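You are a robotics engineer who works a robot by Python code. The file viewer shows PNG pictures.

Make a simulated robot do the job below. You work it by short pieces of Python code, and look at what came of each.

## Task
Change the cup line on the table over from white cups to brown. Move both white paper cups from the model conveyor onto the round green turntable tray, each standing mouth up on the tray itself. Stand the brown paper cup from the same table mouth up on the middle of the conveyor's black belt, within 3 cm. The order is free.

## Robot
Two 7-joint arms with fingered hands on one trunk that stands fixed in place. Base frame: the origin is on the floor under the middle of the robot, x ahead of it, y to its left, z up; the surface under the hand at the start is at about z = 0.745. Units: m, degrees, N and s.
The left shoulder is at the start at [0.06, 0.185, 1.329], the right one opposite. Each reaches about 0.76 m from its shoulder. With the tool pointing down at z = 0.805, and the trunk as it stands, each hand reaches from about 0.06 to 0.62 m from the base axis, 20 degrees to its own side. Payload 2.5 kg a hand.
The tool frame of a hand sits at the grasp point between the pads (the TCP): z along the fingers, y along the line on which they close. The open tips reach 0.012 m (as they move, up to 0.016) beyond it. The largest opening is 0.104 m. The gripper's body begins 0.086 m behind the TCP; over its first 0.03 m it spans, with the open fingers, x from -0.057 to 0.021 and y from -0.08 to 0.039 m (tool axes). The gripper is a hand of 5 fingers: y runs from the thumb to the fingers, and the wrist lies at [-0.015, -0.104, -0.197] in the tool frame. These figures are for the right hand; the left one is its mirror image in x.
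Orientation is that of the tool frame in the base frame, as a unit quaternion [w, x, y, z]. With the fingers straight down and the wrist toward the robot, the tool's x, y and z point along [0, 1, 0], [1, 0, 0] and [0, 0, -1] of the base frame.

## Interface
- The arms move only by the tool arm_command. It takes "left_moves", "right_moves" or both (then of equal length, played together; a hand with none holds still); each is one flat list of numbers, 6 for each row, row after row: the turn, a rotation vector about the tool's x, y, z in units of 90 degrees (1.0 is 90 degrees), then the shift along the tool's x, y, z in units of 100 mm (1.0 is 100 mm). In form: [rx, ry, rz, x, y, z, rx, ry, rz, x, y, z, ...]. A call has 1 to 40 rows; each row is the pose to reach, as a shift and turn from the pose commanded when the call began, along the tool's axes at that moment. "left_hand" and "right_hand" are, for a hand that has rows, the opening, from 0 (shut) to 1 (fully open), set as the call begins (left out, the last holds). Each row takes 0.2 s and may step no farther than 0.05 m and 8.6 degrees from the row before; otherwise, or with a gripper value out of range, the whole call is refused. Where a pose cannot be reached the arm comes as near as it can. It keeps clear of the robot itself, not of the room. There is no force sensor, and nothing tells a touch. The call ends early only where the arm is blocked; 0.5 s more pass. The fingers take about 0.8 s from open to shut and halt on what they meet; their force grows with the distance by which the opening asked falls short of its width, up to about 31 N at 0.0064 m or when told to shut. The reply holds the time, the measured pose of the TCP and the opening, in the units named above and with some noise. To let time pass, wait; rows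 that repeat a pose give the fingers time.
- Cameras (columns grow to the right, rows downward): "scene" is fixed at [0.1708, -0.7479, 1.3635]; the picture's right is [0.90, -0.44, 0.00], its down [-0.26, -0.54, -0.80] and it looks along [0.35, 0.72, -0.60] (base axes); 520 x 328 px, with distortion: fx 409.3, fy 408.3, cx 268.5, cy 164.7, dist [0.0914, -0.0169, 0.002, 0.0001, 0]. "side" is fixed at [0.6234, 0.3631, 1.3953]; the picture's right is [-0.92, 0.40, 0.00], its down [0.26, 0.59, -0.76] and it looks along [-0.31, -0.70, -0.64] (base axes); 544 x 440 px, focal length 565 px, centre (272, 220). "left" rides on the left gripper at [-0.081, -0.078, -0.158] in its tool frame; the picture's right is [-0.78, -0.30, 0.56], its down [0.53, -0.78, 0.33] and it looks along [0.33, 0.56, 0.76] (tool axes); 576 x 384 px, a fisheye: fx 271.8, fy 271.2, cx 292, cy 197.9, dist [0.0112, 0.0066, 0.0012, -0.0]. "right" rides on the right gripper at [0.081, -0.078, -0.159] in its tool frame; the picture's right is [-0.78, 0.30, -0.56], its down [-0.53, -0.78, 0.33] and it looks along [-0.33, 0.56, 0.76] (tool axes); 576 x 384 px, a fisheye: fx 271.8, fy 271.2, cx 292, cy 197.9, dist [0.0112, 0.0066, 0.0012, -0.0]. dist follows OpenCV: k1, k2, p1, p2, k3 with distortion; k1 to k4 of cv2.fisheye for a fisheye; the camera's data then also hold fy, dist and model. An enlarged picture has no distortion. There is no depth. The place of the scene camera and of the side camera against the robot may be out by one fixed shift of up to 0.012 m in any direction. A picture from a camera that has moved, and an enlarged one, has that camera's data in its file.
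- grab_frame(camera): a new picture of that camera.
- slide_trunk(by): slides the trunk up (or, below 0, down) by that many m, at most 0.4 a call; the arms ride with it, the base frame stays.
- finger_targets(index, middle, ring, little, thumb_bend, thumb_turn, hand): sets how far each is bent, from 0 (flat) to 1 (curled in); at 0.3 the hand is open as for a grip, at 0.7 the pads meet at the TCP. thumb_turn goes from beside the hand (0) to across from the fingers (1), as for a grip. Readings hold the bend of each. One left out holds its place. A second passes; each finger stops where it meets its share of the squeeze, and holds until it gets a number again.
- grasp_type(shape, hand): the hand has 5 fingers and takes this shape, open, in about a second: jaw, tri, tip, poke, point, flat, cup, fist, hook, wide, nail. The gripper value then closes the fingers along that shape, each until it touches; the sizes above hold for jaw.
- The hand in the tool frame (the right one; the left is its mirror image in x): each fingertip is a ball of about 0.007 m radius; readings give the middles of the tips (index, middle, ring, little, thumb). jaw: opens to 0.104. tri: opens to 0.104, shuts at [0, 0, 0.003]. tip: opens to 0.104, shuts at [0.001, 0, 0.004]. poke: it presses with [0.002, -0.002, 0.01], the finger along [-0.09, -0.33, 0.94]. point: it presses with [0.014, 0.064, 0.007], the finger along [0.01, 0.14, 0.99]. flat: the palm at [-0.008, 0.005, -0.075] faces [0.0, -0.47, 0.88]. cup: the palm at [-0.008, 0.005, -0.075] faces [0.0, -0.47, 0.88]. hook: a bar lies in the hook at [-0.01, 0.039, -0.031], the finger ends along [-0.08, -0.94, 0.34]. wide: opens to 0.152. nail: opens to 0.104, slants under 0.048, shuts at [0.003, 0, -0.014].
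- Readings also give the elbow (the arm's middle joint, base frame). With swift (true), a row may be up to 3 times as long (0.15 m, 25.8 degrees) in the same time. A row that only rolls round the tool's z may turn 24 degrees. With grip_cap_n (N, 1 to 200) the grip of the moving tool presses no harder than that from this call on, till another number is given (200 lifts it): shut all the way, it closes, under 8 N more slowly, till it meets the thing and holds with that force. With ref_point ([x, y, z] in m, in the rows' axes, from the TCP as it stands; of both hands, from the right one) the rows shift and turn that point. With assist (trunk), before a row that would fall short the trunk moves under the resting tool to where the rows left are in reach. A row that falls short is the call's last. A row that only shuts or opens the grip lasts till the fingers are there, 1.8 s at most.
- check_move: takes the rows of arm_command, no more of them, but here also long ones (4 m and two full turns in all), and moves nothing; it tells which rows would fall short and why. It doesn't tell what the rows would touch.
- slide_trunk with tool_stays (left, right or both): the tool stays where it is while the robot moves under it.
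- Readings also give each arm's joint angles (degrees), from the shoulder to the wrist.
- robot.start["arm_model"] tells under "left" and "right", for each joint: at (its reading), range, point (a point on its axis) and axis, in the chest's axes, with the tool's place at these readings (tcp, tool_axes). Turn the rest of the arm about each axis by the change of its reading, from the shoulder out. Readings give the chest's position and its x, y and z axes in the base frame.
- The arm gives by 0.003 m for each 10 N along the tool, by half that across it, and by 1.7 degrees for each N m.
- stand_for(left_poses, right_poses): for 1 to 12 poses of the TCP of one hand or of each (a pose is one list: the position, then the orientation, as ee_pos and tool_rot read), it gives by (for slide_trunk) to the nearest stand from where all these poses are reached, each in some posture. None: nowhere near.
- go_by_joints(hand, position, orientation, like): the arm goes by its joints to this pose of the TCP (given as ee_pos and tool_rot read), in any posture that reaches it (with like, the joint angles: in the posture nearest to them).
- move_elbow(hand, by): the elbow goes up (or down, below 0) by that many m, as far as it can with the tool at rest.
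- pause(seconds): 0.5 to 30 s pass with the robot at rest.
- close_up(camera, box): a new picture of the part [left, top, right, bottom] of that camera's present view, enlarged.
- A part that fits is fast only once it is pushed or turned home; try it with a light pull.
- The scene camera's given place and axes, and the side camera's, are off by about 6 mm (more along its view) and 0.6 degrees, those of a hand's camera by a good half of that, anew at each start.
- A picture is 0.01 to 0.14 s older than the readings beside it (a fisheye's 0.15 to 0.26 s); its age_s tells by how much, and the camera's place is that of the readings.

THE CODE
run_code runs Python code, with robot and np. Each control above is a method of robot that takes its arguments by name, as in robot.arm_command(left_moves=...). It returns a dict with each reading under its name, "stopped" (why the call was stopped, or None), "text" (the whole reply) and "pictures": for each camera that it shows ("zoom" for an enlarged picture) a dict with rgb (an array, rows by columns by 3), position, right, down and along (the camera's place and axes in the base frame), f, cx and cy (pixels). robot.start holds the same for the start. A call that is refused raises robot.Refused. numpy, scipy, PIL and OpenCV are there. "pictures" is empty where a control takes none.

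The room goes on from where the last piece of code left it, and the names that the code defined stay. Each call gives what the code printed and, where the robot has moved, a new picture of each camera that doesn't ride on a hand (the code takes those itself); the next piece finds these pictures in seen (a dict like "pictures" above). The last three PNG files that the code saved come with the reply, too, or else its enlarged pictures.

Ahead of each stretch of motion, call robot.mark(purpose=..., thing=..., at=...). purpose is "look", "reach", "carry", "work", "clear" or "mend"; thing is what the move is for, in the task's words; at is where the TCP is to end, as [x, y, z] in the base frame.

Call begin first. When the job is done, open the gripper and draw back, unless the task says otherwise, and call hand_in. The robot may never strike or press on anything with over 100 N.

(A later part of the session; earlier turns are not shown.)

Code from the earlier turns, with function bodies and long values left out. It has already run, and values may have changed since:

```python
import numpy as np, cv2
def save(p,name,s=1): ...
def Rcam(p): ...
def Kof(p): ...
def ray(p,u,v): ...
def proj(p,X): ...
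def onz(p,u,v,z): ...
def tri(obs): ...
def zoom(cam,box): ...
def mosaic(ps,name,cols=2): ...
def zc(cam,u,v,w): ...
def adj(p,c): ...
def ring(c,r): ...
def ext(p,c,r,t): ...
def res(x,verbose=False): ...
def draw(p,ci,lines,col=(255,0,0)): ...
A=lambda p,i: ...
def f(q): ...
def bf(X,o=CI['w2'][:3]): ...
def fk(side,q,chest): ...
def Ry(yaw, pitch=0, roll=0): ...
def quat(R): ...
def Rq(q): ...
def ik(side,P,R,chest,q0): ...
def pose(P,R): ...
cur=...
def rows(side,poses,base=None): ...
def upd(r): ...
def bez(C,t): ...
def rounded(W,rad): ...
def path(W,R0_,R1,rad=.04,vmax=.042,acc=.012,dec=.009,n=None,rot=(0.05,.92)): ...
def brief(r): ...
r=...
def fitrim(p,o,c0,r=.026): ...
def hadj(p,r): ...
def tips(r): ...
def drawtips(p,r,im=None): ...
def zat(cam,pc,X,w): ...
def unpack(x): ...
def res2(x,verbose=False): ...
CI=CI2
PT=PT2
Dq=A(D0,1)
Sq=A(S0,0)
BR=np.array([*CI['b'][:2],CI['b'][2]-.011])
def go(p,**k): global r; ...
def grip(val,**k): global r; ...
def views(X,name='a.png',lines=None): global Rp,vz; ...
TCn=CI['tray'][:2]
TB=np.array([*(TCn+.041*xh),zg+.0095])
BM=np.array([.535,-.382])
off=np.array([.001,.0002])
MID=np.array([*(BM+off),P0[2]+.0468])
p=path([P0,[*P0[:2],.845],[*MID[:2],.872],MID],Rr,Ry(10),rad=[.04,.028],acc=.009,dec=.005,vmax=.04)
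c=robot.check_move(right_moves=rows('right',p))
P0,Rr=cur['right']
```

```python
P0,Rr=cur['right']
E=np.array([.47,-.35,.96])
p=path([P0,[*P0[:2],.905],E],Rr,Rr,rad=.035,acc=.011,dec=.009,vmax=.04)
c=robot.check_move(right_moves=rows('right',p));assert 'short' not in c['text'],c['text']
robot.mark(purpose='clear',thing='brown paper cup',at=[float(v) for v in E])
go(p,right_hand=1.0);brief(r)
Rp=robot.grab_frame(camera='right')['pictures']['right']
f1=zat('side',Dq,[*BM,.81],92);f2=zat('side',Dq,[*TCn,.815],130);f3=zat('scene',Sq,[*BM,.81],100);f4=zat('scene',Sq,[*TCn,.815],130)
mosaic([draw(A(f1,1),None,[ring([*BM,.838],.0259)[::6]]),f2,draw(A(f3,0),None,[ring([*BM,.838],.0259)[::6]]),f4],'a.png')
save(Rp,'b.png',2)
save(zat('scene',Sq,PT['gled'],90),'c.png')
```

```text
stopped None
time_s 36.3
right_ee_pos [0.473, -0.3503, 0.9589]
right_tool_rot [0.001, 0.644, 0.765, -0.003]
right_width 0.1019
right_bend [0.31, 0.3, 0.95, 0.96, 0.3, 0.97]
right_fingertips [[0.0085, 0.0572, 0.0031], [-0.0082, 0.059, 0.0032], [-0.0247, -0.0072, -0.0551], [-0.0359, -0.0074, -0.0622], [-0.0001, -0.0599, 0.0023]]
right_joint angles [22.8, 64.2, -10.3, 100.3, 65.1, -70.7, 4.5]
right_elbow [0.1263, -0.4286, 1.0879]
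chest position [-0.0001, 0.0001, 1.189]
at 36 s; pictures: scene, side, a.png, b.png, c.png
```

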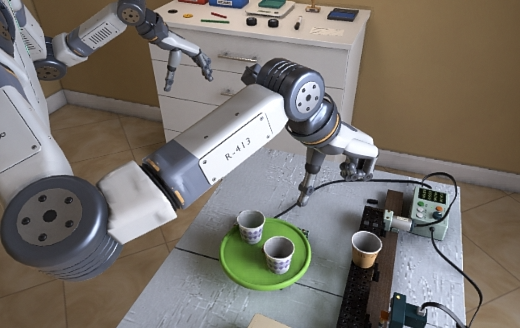

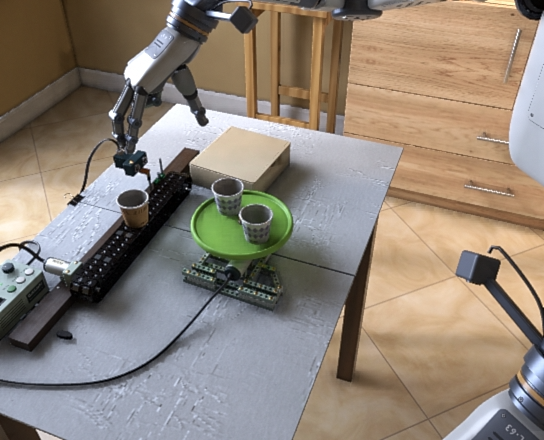

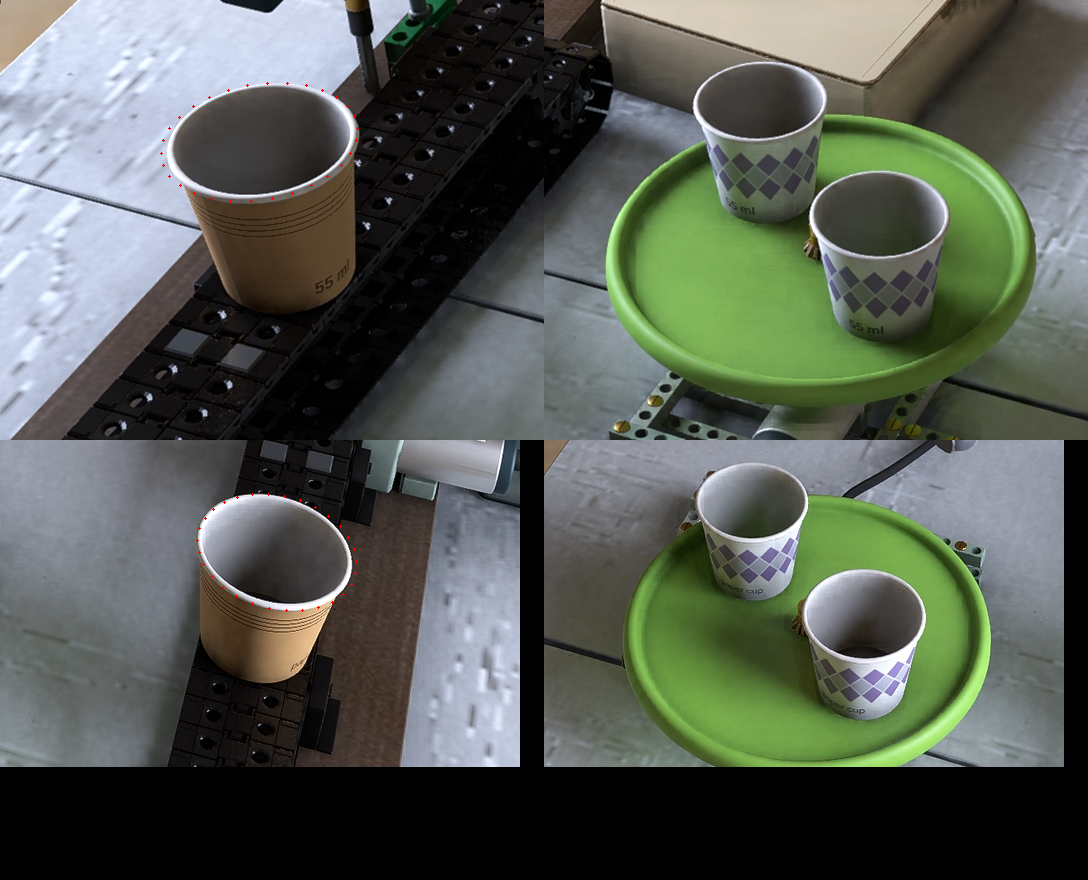

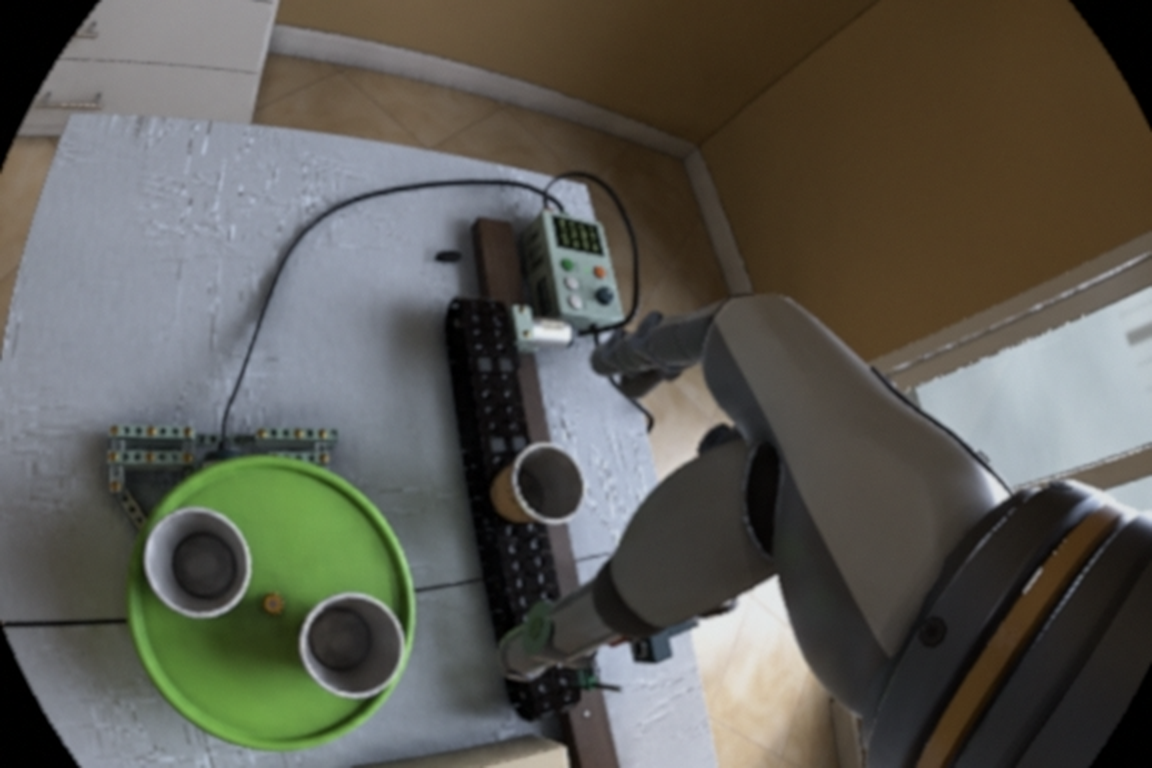

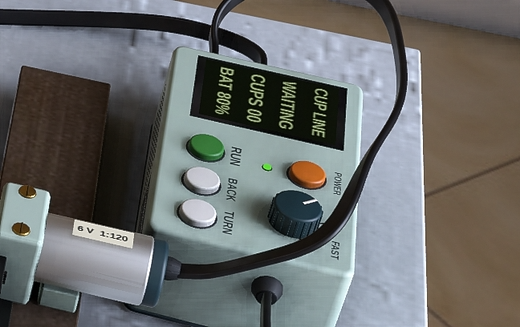

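Request:
hand_in()

```text
Handed in.
```

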